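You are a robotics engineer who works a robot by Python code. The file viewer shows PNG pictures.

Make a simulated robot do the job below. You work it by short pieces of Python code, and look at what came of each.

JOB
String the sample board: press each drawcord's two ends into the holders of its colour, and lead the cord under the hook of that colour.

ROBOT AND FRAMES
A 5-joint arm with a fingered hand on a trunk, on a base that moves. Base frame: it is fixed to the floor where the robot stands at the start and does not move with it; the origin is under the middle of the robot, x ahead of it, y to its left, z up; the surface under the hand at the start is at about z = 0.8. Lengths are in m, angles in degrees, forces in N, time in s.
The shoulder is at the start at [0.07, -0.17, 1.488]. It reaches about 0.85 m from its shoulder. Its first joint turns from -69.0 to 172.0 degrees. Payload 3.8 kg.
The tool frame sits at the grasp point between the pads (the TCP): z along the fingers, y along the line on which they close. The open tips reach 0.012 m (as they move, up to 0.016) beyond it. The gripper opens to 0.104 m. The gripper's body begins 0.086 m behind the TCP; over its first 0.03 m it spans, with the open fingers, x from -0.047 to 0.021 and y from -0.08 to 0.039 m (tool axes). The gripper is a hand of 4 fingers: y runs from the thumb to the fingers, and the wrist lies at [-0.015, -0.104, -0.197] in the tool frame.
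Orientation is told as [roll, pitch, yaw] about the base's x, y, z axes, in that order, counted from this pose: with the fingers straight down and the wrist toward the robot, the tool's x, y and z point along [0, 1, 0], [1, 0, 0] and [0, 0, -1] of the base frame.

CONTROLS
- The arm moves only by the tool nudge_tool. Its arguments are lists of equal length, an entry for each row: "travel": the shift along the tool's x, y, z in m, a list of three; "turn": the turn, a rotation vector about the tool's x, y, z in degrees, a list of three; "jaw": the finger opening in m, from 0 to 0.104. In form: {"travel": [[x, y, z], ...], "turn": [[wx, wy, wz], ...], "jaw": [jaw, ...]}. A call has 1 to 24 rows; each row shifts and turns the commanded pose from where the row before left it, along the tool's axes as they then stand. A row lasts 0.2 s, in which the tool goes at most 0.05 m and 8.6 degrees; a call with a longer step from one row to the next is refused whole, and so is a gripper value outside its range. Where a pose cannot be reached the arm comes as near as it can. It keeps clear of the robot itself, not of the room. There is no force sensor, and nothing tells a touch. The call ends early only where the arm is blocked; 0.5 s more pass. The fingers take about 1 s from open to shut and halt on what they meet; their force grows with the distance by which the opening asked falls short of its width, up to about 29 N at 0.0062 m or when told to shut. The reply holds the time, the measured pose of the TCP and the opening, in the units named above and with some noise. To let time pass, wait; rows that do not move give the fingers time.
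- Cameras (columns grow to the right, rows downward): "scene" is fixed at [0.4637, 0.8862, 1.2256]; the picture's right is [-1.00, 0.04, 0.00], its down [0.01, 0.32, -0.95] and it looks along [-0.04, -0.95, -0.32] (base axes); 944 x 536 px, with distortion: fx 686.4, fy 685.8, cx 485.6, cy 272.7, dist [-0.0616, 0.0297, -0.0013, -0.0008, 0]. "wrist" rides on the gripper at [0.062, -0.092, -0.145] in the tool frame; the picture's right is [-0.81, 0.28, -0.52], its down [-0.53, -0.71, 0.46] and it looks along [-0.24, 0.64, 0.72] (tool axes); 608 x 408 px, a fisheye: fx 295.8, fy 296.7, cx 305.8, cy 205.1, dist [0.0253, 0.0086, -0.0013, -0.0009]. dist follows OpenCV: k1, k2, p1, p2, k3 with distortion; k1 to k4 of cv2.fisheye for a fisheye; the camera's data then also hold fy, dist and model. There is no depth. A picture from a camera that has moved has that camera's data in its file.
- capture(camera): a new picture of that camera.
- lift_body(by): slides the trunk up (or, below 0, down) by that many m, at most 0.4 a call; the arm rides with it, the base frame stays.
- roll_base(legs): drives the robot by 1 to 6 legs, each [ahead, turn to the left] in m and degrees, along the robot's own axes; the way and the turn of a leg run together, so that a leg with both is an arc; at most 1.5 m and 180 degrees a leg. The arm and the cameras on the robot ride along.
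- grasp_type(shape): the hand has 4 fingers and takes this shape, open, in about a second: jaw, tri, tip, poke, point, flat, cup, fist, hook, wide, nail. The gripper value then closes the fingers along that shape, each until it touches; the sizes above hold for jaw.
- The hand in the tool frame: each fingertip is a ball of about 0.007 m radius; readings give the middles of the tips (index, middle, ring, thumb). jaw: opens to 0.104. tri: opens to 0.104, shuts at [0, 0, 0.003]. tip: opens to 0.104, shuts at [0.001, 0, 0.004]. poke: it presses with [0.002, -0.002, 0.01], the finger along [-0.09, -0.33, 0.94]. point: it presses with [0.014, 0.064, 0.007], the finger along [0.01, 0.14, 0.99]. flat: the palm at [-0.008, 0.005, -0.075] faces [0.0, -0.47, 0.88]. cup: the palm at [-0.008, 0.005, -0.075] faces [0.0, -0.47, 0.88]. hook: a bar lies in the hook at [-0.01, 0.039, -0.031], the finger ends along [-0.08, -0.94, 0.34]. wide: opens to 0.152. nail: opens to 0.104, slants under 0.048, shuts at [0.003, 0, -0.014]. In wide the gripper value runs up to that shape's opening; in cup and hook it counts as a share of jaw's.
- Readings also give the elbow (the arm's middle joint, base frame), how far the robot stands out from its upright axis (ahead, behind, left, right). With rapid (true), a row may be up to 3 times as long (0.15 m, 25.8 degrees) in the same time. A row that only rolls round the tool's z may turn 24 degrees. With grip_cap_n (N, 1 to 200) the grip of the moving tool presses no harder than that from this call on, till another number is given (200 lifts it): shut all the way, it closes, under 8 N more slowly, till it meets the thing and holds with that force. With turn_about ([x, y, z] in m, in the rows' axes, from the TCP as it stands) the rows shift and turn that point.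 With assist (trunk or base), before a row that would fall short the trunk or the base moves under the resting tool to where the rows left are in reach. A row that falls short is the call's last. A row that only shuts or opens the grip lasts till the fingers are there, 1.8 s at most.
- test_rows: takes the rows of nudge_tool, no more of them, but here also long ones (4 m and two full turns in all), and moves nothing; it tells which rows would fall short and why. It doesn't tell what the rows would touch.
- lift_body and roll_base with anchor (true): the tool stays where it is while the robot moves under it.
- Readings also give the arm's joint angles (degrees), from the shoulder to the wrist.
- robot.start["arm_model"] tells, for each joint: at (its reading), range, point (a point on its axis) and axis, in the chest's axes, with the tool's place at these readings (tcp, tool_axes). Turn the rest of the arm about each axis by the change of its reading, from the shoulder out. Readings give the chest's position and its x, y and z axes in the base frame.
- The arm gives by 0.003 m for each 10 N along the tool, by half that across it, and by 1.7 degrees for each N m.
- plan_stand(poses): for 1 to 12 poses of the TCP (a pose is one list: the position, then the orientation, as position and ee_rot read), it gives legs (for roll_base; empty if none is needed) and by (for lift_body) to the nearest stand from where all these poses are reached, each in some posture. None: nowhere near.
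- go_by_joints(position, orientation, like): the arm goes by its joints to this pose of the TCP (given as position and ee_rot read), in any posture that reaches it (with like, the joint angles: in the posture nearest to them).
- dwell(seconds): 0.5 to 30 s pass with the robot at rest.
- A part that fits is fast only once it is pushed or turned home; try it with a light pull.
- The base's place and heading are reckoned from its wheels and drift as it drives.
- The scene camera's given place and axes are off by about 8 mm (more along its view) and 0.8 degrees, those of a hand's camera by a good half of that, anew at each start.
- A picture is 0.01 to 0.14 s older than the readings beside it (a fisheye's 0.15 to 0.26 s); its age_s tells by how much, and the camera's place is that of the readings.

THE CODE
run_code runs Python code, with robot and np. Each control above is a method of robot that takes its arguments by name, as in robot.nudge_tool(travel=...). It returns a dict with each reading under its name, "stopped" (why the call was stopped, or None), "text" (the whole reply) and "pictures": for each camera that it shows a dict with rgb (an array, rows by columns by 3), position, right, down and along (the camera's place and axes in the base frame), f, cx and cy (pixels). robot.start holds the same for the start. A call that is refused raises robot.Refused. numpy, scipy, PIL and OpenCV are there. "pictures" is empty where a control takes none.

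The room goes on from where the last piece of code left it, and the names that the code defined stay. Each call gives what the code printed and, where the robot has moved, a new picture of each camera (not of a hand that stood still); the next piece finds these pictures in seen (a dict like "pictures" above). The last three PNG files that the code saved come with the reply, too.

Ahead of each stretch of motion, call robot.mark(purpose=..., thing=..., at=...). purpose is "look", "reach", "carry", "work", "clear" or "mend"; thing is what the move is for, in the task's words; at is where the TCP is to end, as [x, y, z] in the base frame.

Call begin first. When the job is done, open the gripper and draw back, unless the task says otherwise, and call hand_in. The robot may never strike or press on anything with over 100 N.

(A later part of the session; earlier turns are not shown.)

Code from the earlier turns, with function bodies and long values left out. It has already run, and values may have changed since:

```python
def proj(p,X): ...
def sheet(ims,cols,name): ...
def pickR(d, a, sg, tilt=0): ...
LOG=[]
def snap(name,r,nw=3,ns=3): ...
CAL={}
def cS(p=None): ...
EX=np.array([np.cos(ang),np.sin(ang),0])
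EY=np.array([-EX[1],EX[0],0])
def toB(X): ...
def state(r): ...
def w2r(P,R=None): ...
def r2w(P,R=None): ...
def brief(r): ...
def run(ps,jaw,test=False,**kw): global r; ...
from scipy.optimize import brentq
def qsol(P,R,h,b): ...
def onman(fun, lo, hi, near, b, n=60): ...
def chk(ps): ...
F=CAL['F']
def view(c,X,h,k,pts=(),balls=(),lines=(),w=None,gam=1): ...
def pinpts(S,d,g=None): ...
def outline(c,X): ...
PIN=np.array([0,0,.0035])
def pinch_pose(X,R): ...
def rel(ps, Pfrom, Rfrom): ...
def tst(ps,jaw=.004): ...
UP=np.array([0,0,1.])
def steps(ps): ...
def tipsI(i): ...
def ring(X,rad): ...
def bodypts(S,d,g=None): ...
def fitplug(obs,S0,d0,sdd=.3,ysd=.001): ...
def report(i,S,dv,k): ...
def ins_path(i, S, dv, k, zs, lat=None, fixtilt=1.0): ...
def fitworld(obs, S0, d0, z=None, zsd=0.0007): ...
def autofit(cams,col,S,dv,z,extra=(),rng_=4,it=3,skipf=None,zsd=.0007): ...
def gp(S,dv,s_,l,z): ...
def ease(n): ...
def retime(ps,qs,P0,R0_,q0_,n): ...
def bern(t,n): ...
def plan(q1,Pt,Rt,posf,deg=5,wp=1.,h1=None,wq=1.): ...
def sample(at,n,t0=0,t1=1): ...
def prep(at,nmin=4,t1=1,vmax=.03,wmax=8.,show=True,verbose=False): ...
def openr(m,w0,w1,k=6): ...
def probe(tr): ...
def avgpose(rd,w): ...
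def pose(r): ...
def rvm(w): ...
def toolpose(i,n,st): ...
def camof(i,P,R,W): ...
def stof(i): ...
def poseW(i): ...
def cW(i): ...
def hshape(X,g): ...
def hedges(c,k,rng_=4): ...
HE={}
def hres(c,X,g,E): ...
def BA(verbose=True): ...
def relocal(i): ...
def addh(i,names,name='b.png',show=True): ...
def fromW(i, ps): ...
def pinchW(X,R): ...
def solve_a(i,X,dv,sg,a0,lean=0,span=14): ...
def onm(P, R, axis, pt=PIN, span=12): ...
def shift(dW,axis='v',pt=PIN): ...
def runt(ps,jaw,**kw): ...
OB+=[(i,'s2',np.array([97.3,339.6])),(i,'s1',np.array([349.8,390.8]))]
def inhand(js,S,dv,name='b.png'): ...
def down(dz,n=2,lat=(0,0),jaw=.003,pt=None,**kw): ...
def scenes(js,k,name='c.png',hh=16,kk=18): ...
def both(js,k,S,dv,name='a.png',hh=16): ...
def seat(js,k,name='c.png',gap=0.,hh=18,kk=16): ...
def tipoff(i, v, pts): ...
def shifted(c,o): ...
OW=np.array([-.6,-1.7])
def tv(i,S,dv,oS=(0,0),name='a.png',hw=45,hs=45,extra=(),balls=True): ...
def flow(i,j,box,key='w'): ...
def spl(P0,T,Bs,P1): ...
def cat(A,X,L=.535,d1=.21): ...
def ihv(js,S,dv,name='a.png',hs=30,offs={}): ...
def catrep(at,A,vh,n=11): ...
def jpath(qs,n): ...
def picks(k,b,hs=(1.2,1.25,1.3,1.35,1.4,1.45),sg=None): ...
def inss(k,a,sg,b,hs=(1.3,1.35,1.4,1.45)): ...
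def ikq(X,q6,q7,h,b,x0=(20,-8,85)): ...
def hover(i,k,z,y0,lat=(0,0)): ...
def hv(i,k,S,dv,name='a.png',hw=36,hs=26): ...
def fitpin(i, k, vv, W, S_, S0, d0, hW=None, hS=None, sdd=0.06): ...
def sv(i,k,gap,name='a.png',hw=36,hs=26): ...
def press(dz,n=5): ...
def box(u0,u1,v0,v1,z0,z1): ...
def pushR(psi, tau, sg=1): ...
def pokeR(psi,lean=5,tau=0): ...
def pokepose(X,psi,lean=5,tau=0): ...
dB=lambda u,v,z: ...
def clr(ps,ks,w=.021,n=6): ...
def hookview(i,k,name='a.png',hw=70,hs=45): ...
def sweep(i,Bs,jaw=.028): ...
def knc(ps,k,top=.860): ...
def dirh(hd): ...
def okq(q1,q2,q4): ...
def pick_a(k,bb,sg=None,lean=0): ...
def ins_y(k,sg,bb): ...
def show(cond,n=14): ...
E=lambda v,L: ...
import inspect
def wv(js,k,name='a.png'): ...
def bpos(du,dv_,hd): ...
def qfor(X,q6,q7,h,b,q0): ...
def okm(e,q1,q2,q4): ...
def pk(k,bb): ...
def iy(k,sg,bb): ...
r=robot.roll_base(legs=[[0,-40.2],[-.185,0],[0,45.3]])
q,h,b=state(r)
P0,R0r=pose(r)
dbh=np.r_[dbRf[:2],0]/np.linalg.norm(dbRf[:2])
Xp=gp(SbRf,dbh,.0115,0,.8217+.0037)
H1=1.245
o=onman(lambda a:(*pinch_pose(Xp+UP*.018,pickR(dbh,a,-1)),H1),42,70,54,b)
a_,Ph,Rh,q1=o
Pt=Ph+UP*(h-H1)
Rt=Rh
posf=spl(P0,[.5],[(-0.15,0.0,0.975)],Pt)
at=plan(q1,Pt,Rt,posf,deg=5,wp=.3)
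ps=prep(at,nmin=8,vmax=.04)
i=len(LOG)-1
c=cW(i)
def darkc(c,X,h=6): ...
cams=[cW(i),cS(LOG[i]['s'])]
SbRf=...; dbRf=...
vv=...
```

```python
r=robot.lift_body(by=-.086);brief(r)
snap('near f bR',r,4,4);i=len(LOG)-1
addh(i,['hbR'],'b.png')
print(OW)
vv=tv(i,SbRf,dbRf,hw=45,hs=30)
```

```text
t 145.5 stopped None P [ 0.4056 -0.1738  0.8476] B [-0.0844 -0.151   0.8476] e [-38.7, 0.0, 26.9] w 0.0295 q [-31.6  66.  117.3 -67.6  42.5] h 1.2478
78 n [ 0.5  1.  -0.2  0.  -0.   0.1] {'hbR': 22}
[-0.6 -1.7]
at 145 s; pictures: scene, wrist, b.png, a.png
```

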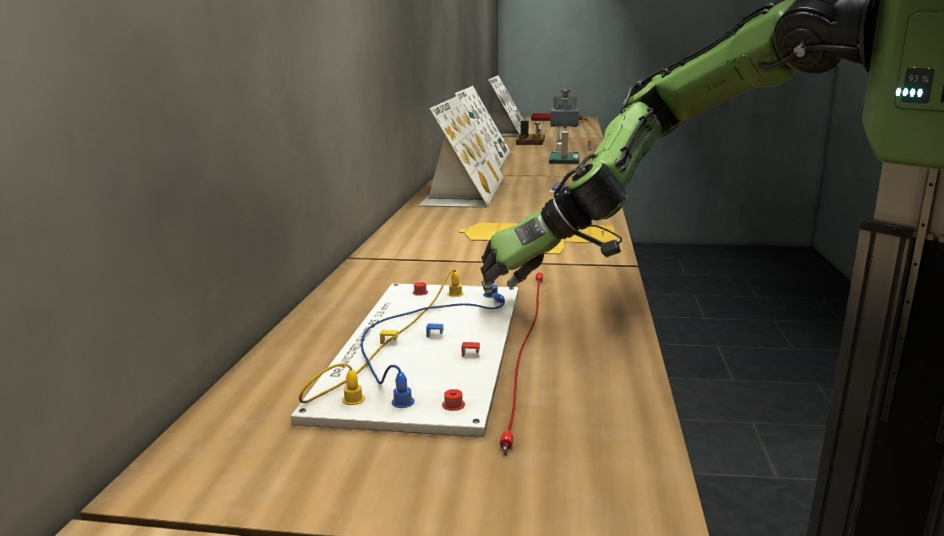

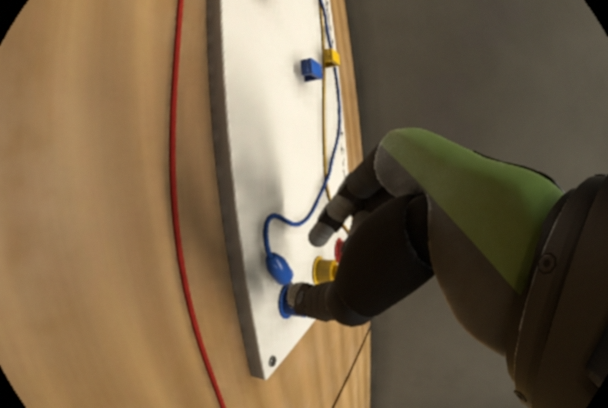

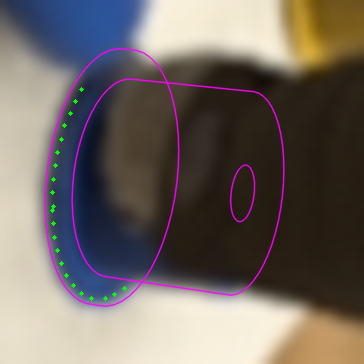

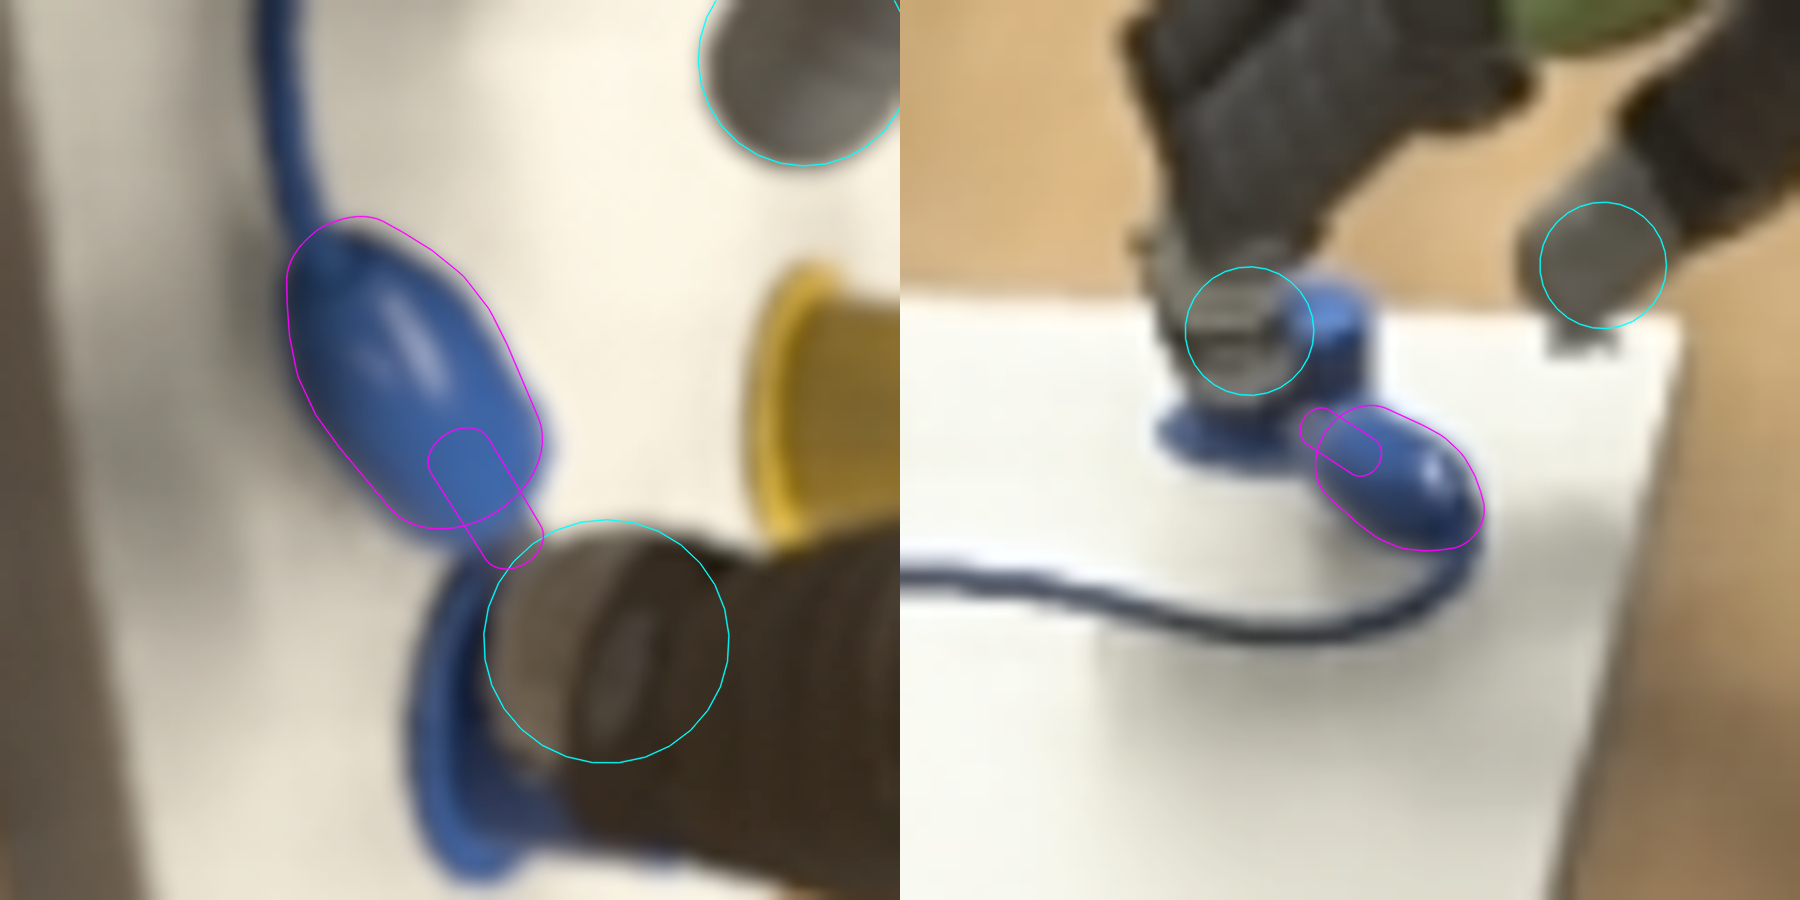

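```python
oS=tipoff(i,vv[1],[(1230-900,340),(1580-900,265)]);print(oS)
cams=[shifted(cW(i),OW),shifted(cS(LOG[i]['s']),oS)]
tl=proj(cams[0],tipsI(i)[3])
Sf,df=autofit(cams,'b',SbRf,dbRf,.8215,zsd=.002,skipf=lambda c,p:(c['model']!='fisheye' and p[0]<proj(c,SbRf)[0]+3 and p[1]<proj(c,SbRf)[1]+2.5) or (c['model']=='fisheye' and p[1]>proj(c,SbRf)[1]+6.5))
vv=tv(i,Sf,df,oS,hw=45,hs=30)
P,R=poseW(i);print('in tool',R.T@(Sf-P),R.T@df,'tips',toB(tipsI(i)[[0,3]]))
```

```text
[-1.3907  0.3164]
S [-0.0756 -0.1664  0.8221] mid z 0.822 heading -64.9 pitch 0.5 cost 30.3
S [-0.0752 -0.166   0.8217] mid z 0.8219 heading -62.8 pitch -1.2 cost 21.0
S [-0.0752 -0.1661  0.8217] mid z 0.8219 heading -62.8 pitch -1.1 cost 18.7
in tool [ 0.0018 -0.0024  0.0315] [-0.7688  0.0033  0.6395] tips [[-0.065  -0.1394  0.8451]
 [-0.1014 -0.164   0.8452]]
at 145 s; pictures: a.png
```

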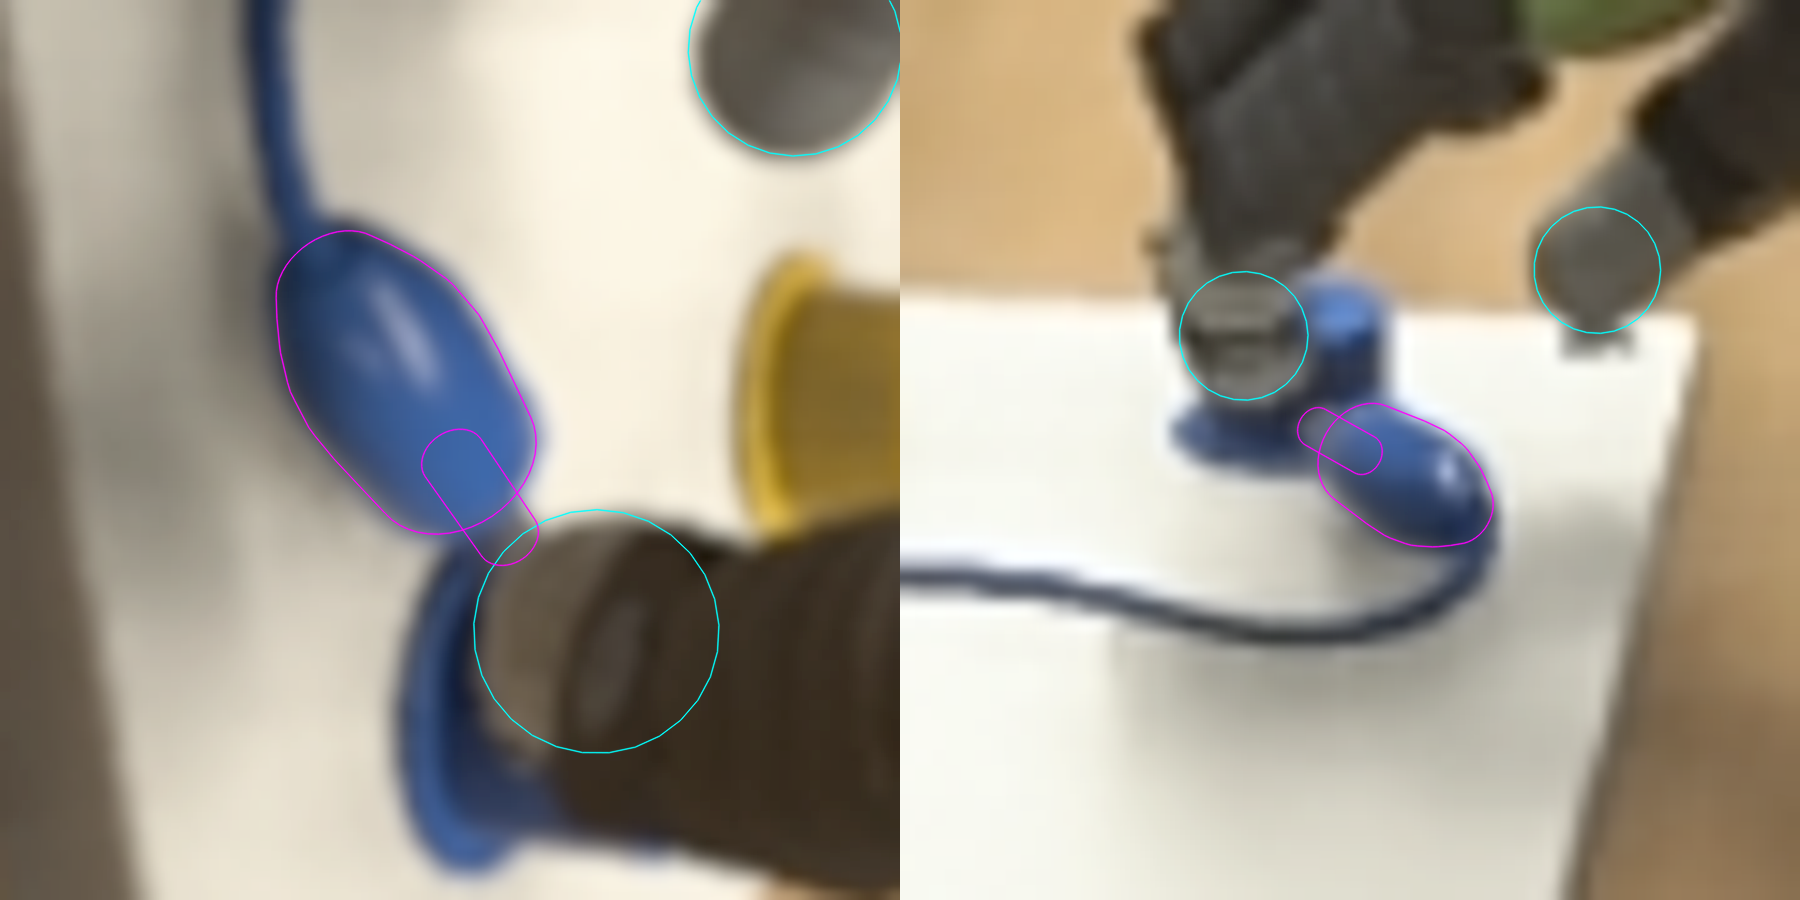

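```python
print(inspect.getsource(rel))
def pickpath(i,S,d,sg,zs,l=.0025,s_=.0115,a0=53,hd=None):
    q,h,b=state(r);Pv,Rv=w2r(*poseW(i));e0=qsol(Pv,Rv,h,b)[0];dh=np.r_[d[:2],0]/np.linalg.norm(d[:2]) if hd is None else dirh(hd);out=[];zc=(S-d*s_)[2]
    for z in zs:
        fun=lambda a:pinch_pose(gp(S,dh,s_,l,zc+z),pickR(dh,a,sg))
        a=brentq(lambda a:qsol(*fun(a),h,b)[0]-e0,a0-10,a0+10);out.append(fun(a));print(round(a,1),qsol(*fun(a),h,b)[1].round(),end=' ')
    print();return rel(out,Pv,Rv)
ps=pickpath(i,Sf,df,-1,[.016,.008,.0037],hd=-63.8)
print(steps(ps),tst(ps));chk(ps)
print(toB(r2w(ps[-1][0])))
```

```text
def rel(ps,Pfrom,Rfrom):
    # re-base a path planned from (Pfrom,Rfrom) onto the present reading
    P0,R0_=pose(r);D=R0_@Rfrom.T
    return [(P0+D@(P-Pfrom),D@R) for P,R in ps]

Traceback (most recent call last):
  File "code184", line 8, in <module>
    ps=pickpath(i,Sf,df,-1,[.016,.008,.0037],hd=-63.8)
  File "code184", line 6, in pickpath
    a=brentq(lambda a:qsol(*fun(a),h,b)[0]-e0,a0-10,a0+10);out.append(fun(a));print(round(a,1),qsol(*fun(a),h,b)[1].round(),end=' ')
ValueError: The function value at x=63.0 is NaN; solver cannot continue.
at 145 s; pictures: none, as the robot has not moved
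```

```python
def root1(f,x0,span=10,n=21):
    T=np.linspace(x0-span,x0+span,n);e=np.array([f(t) for t in T]);c=[j for j in range(n-1) if e[j]*e[j+1]<=0]
    if not c:raise RuntimeError('no root %s'%e.round(1))
    j=min(c,key=lambda j:abs(T[j]+T[j+1]-2*x0));return brentq(f,T[j],T[j+1])
def pickpath(i,S,d,sg,zs,l=.0025,s_=.0115,a0=53,hd=None):
    q,h,b=state(r);Pv,Rv=w2r(*poseW(i));e0=qsol(Pv,Rv,h,b)[0];dh=np.r_[d[:2],0]/np.linalg.norm(d[:2]) if hd is None else dirh(hd);out=[];zc=(S-d*s_)[2]
    for z in zs:
        fun=lambda a:pinch_pose(gp(S,dh,s_,l,zc+z),pickR(dh,a,sg))
        a=root1(lambda a:qsol(*fun(a),h,b)[0]-e0,a0);out.append(fun(a));print(round(a,1),qsol(*fun(a),h,b)[1].round(),end=' ')
    print();return rel(out,Pv,Rv)
print(dirh(-63.8))
ps=pickpath(i,Sf,df,-1,[.016,.008,.0037],hd=-63.8)
print(steps(ps),tst(ps));chk(ps)
print(toB(r2w(ps[-1][0])))
```

```text
[ 0.4415 -0.8973  0.    ]
51.8 [-31.  64. 115. -67.  41.] 52.7 [-30.  63. 114. -65.  41.] 53.2 [-30.  62. 114. -64.  41.] 
(np.float64(0.0082), np.float64(0.97)) every row is in reach
max u [-0.087 -0.053 -0.052 -0.109 -0.05  -0.058 -0.091 -0.236 -0.228 -0.044] 
min z [0.893 0.85  0.826 0.826 0.851 0.909 0.929 0.908 0.995 0.867]
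[-0.0814 -0.1546  0.8286]
at 145 s; pictures: scene, wrist
```

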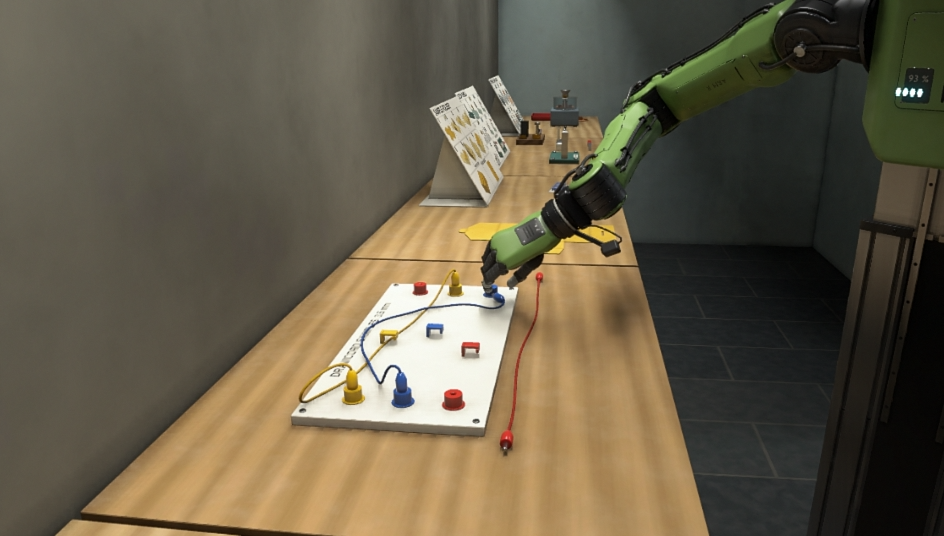

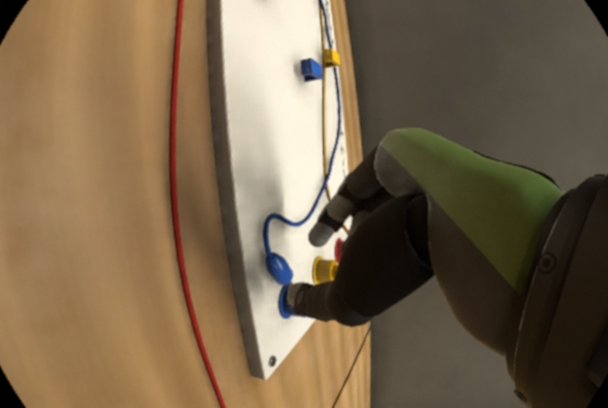

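```python
runt(ps,.028)
snap('at f bR',r,4,4);i=len(LOG)-1
vv=tv(i,Sf,df,oS,hw=55,hs=30)
P,R=poseW(i);print('in tool',R.T@(Sf-P),R.T@df,'tips',toB(tipsI(i)[[0,3]]))
```

```text
t 146.3 stopped None P [ 0.4087 -0.1778  0.827 ] B [-0.0808 -0.1544  0.827 ] e [-36.9, 0.3, 26.0] w 0.0295 q [-30.   62.4 113.5 -64.4  40.4] h 1.2477
["joints allow a turn about the tool's z of: [0.0, 0.0]"]
  err mm [ 0.6  0.1 -1.6] deg [-0.21  0.18 -0.11]
in tool [-0.007  -0.0022  0.0119] [-0.7885  0.0196  0.6147] tips [[-0.0616 -0.1441  0.8246]
 [-0.0984 -0.1681  0.8249]]
at 146 s; pictures: scene, wrist, a.png
```

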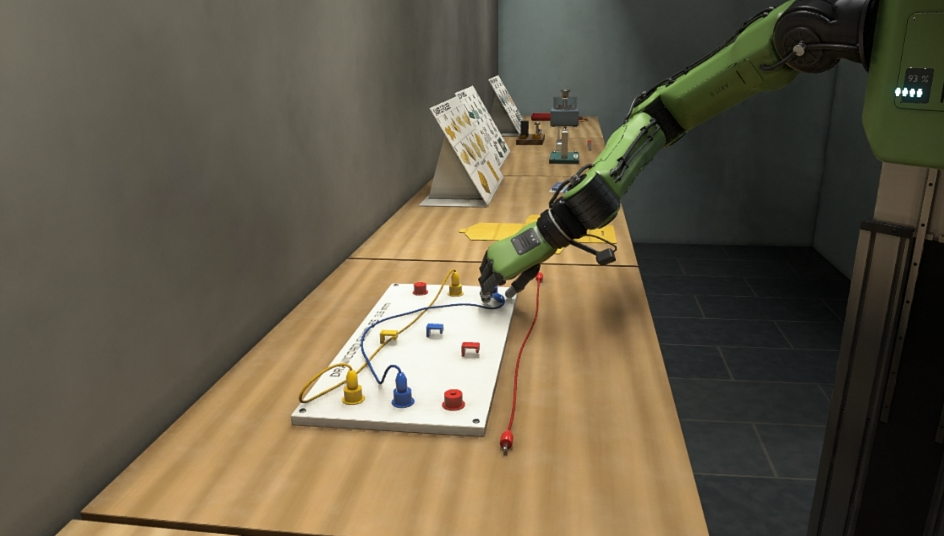

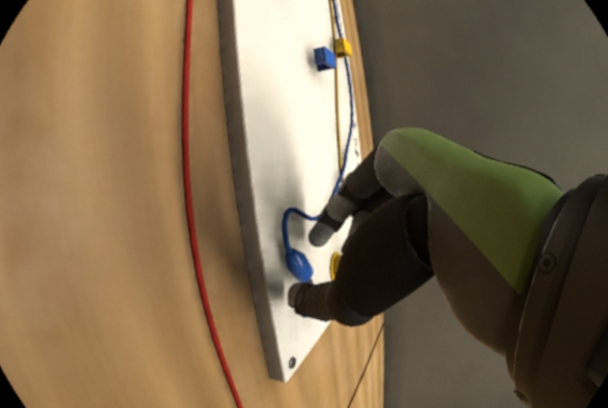

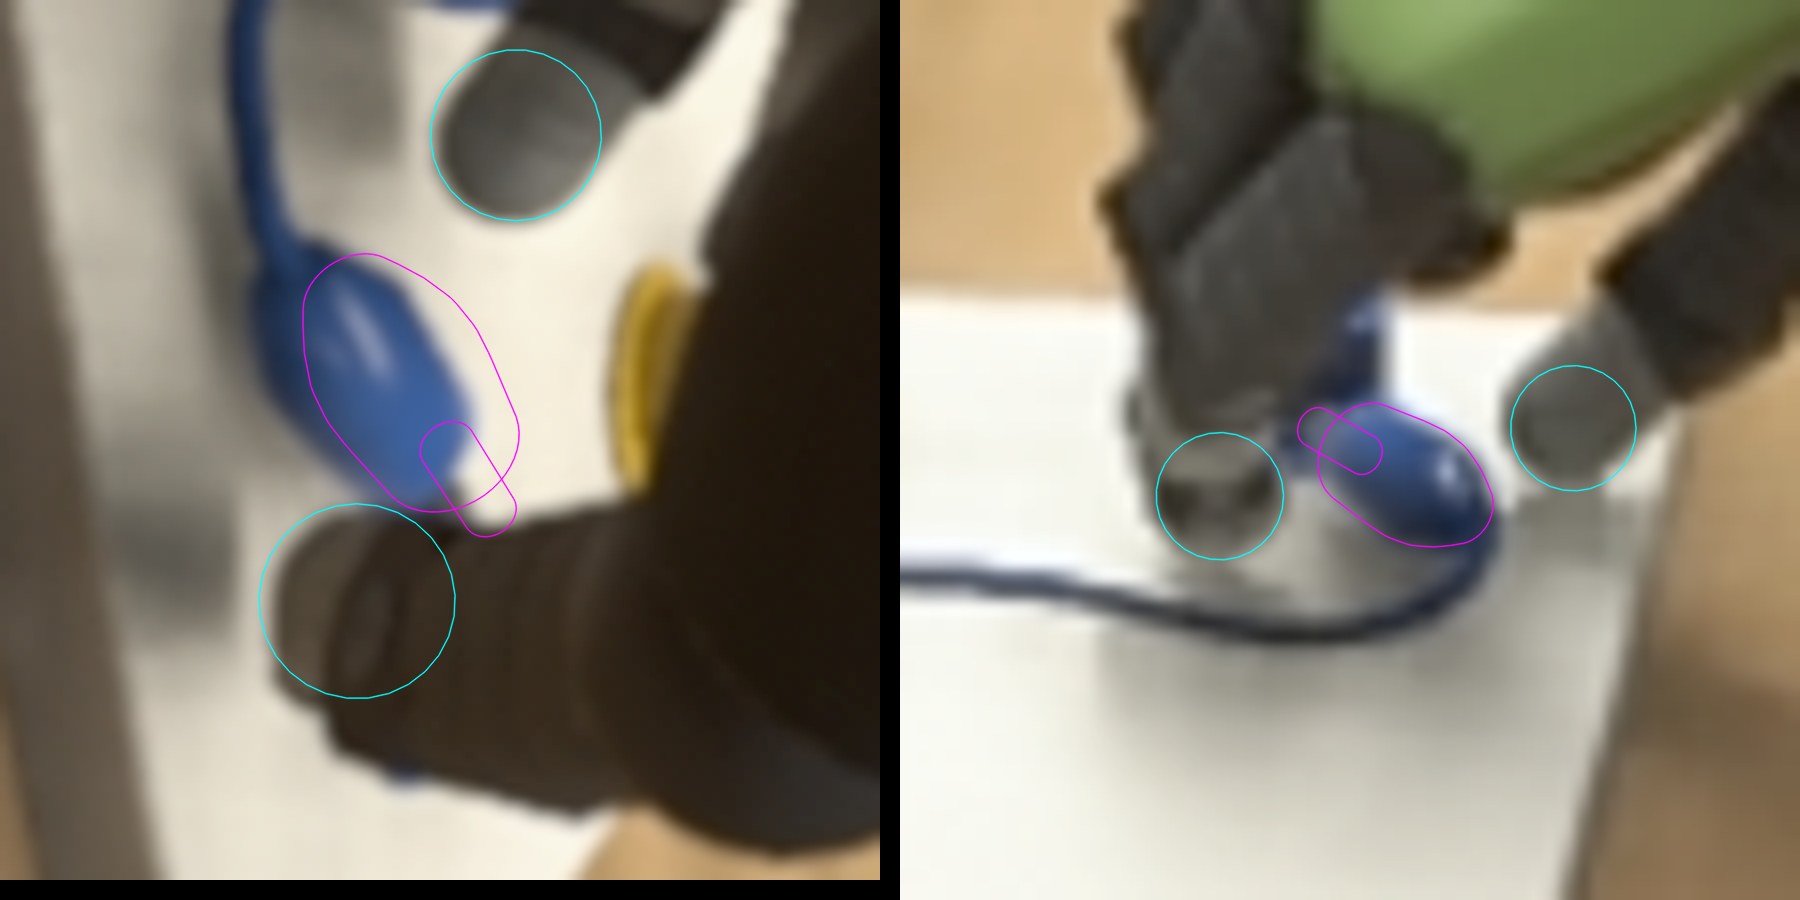

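```python
P0,R0r=pose(r)
run([(P0,R0r)],0.,grip_cap_n=3)
snap('light f bR',r,3,3);i=len(LOG)-1
vv=tv(i,Sf,df,oS,hw=55,hs=30);print(r['fingertips'])
```

```text
t 147.8 stopped None P [ 0.4087 -0.1776  0.8274] B [-0.0808 -0.1543  0.8274] e [-36.9, 0.1, 26.1] w 0.0108 q [-30.1  62.5 113.6 -64.4  40.5] h 1.2477
["joints allow a turn about the tool's z of: [0.0, 0.0]"]
  err mm [0.  0.1 0.4] deg [ 0.03 -0.07  0.07]
[[0.0013, 0.0109, 0.0037], [-0.0081, -0.0032, -0.0516], [-0.0246, -0.0073, -0.059], [-0.0001, -0.0126, 0.003]]
at 148 s; pictures: scene, wrist, a.png
```

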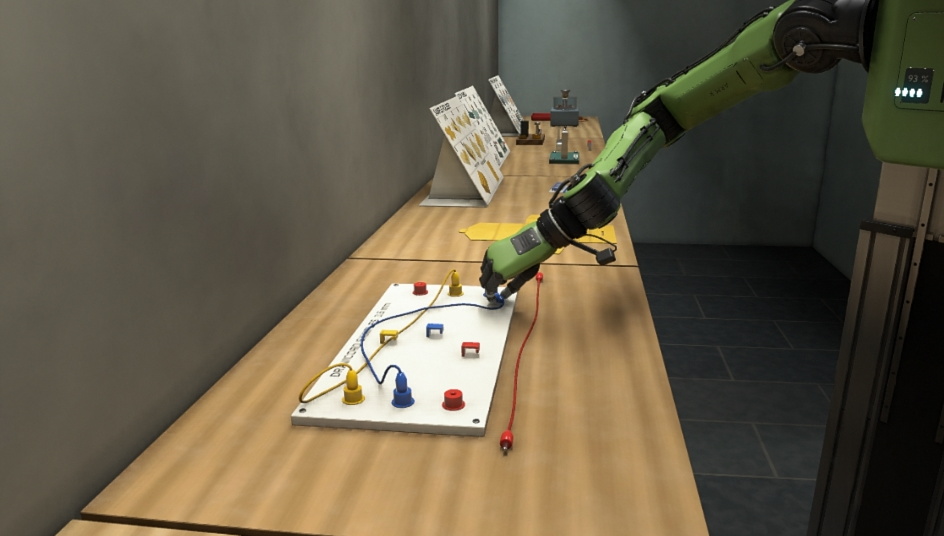

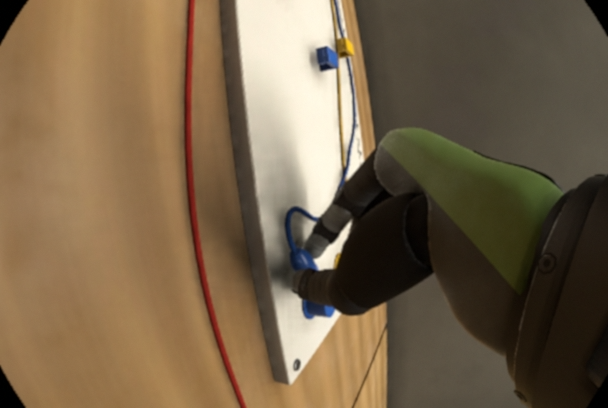

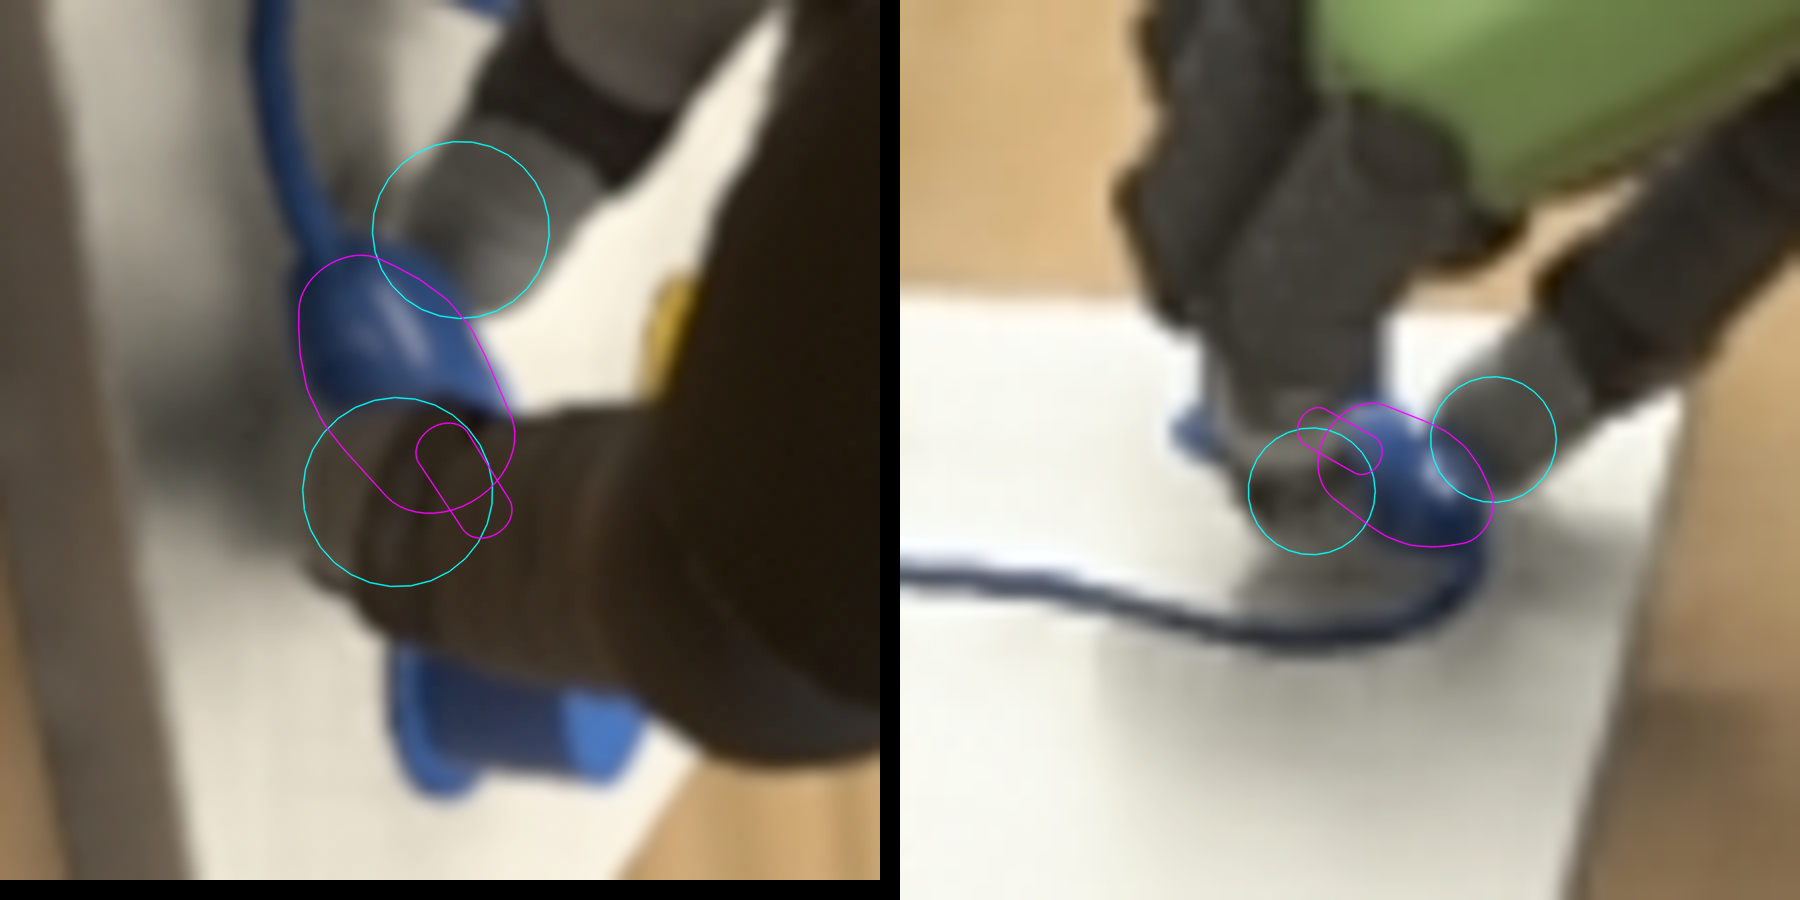

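```python
ps=shift([-UP*.0022,-UP*.0045,-UP*.0045],axis=np.array(pose(r)[1][:,1]),pt=PIN);runt(ps,0.)
snap('seat f bR',r,3,3);print(r['fingertips'],r['gripper_width'])
i=len(LOG)-1;vv=tv(i,Sf,df,oS,hw=55,hs=30)
```

```text
turns [0.3 0.5 0.5]
t 148.9 stopped None P [ 0.4075 -0.1767  0.8264] B [-0.0821 -0.1536  0.8264] e [-36.4, 0.0, 26.3] w 0.0069 q [-30.1  62.2 113.3 -63.7  40.6] h 1.2474
["joints allow a turn about the tool's z of: [0.0, 0.0]"]
  err mm [-1.2  0.9  3.4] deg [ 0.04 -0.19  0.11]
[[0.001, 0.0111, 0.0052], [-0.0083, -0.0037, -0.0537], [-0.0248, -0.0065, -0.0612], [-0.0016, -0.0128, 0.003]] 0.0069
at 149 s; pictures: scene, wrist, a.png
```

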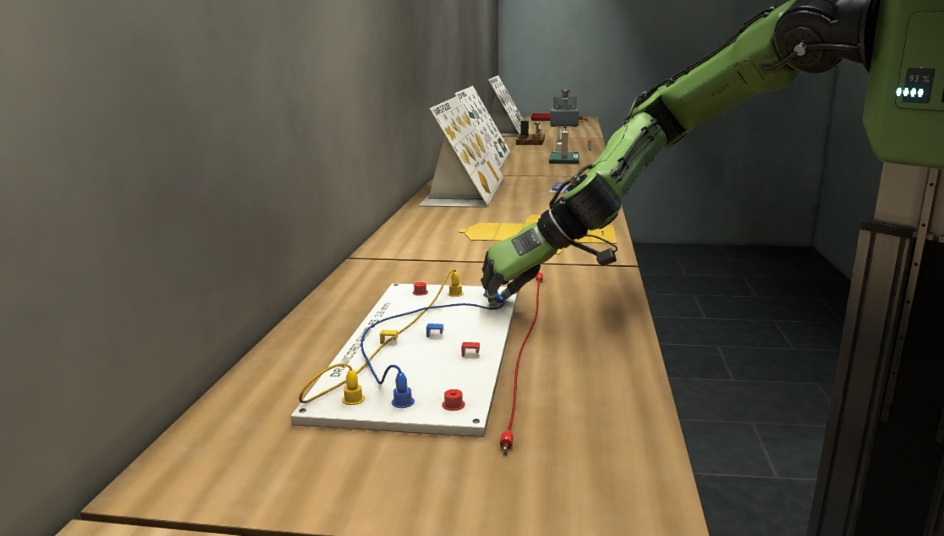

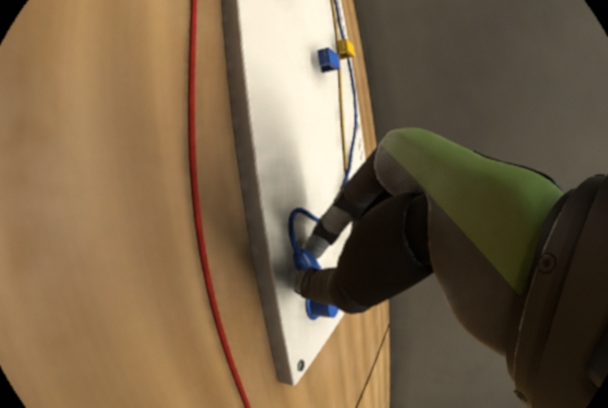

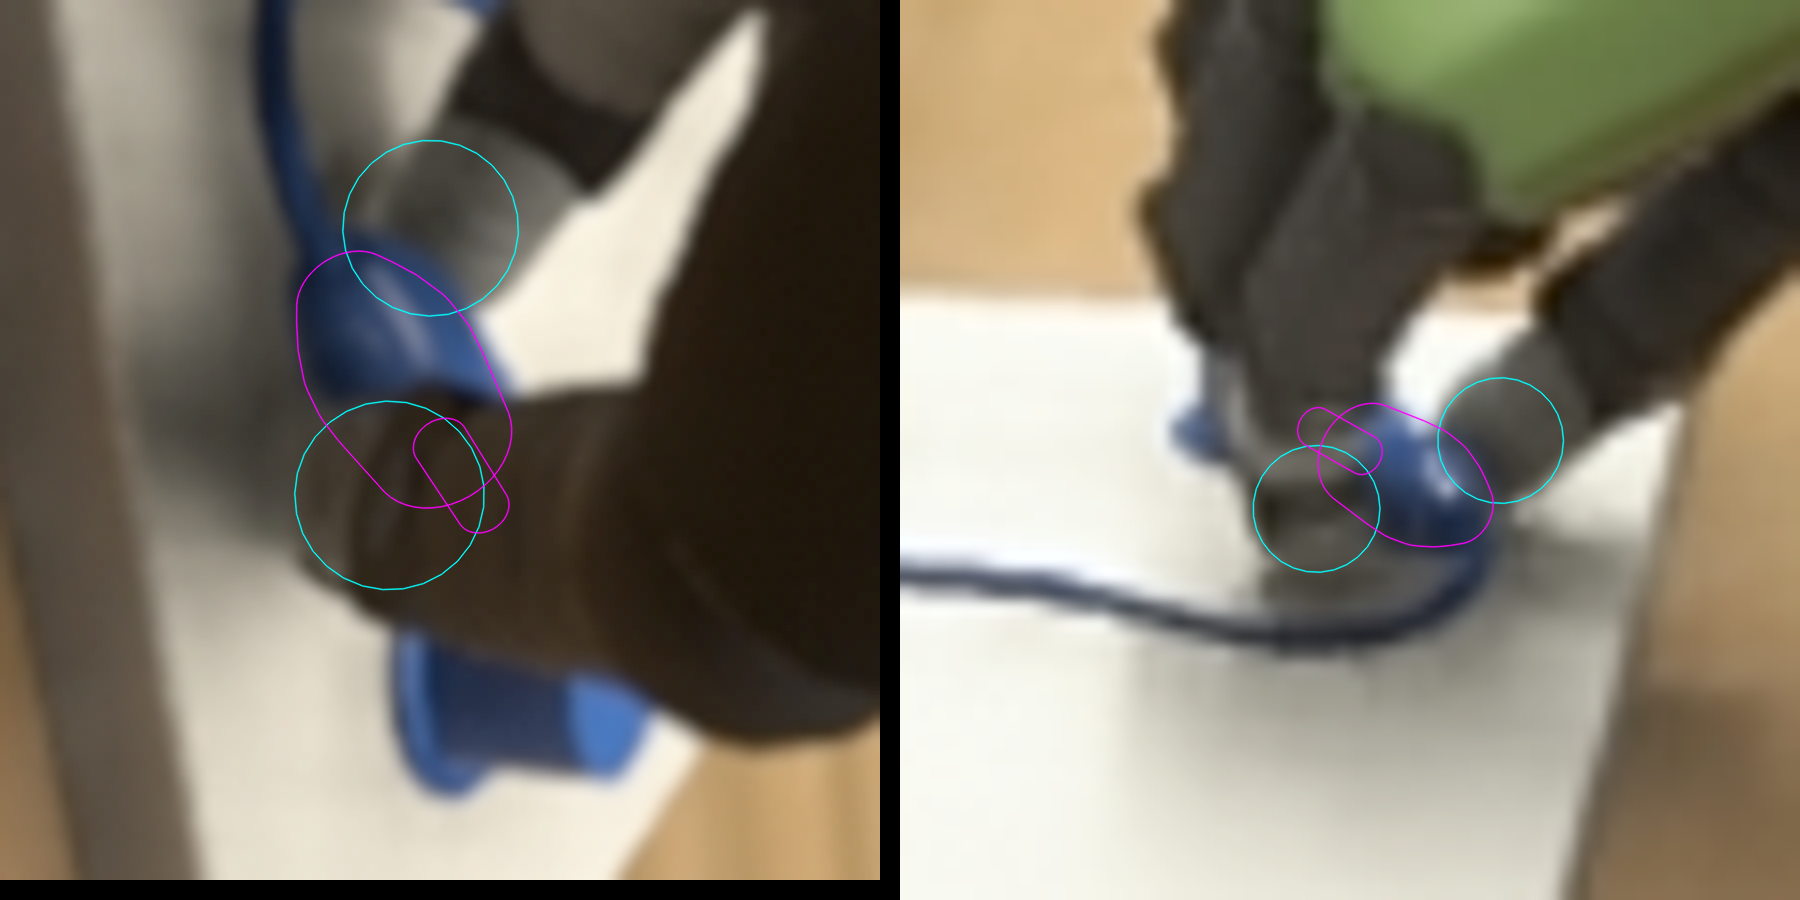

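```python
robot.mark(purpose='carry',thing='blue drawcord, right end',at=[float(x) for x in w2r(F['hbR']+UP*.035)])
bk=-dirh(-63.8)
ps=shift([UP*.003,UP*.007+bk*.0005,UP*.013+bk*.002,UP*.021+bk*.004,UP*.029+bk*.006,UP*.033+bk*.007,UP*.033+bk*.007],axis=np.array(pose(r)[1][:,1]),pt=PIN);runt(ps,0.,grip_cap_n=6)
snap('lift f bR',r,4,4);print(r['fingertips'],r['gripper_width'])
P,R=poseW(i);Sg=R.T@(Sf-P);dg=R.T@df;Sg[1]=-.001;print(Sg,dg)
i=len(LOG)-1;P,R=poseW(i);vv=tv(i,P+R@Sg,R@dg,oS,hw=45,hs=30)
```

```text
turns [-0.3 -0.8 -1.4 -2.3 -3.2 -3.7 -3.7]
t 150.7 stopped None P [ 0.4051 -0.1715  0.8562] B [-0.0853 -0.1488  0.8562] e [-39.8, 0.2, 26.2] w 0.0051 q [-30.3  65.5 118.7 -71.   41. ] h 1.2474
["joints allow a turn about the tool's z of: [0.0, 0.0]"]
  err mm [ 0.7 -1.2 -3. ] deg [ 0.05  0.26 -0.04]
[[0.0004, 0.011, 0.0041], [-0.0074, -0.0031, -0.0581], [-0.0247, -0.0048, -0.0653], [0.0017, -0.0122, 0.0031]] 0.0051
[-0.0086 -0.001   0.0122] [-0.7935  0.0164  0.6084]
at 151 s; pictures: scene, wrist, a.png
```

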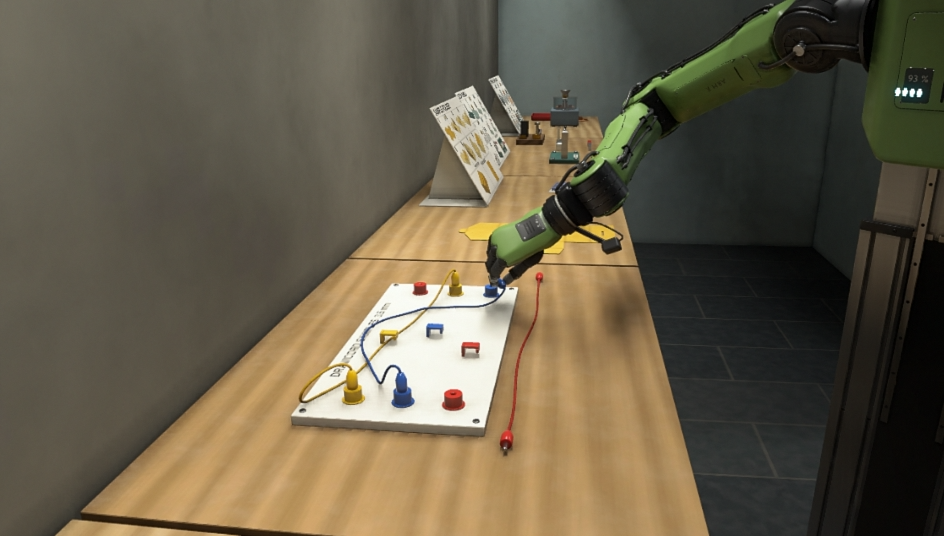

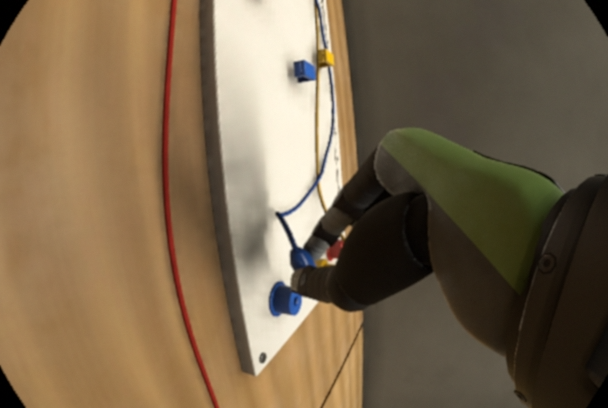

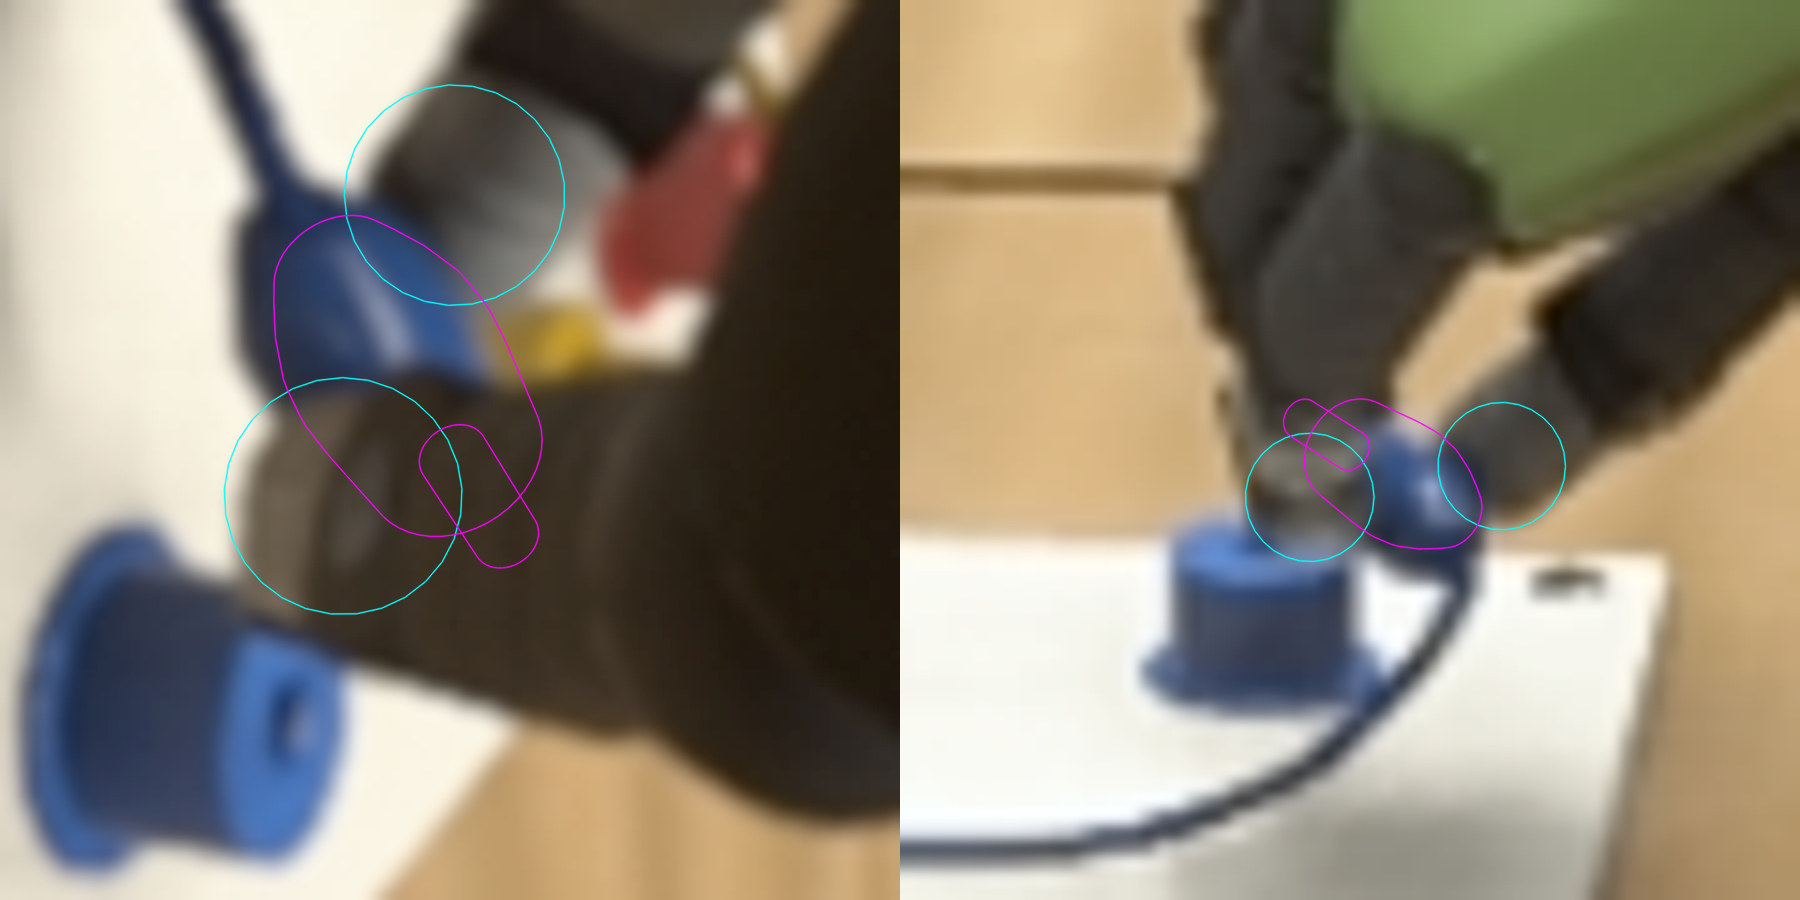

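```python
oS2=tipoff(i,vv[1],[(1308-900,490),(1505-900,458)]);print(oS2)
cams=[shifted(cW(i),OW),shifted(cS(LOG[i]['s']),oS2)]
E0_=np.array([vv[0].inv(*p) for p in [(237,260),(243,215),(245,340),(265,390),(330,187),(380,203),(420,237),(455,280),(478,340)]])
E1_=np.array([vv[1].inv(p[0]-900,p[1]) for p in [(1405,437),(1435,455),(1372,548),(1400,570),(1440,578),(1482,530)]])
S_,d_=fitworld([(cams[0],'edge',E0_),(cams[1],'edge',E1_)],P+R@Sg-UP*.002,R@dg)
Sg,dg=R.T@(S_-P),R.T@d_;t=(PIN-Sg)@dg;print(Sg,dg,'s',-t*1e3,'off',(Sg+dg*t-PIN)*1e3)
vv=tv(i,S_,d_,oS2,hw=45,hs=30)
```

```text
[-1.305  -0.1644]
S [-0.0777 -0.1587  0.8499] mid z 0.8495 heading -62.0 pitch 1.8 cost 3.6
[-0.0055  0.0004  0.013 ] [-0.7861  0.0312  0.6173] s 10.203756829338738 off [2.4834 0.1276 3.1562]
at 151 s; pictures: a.png
```

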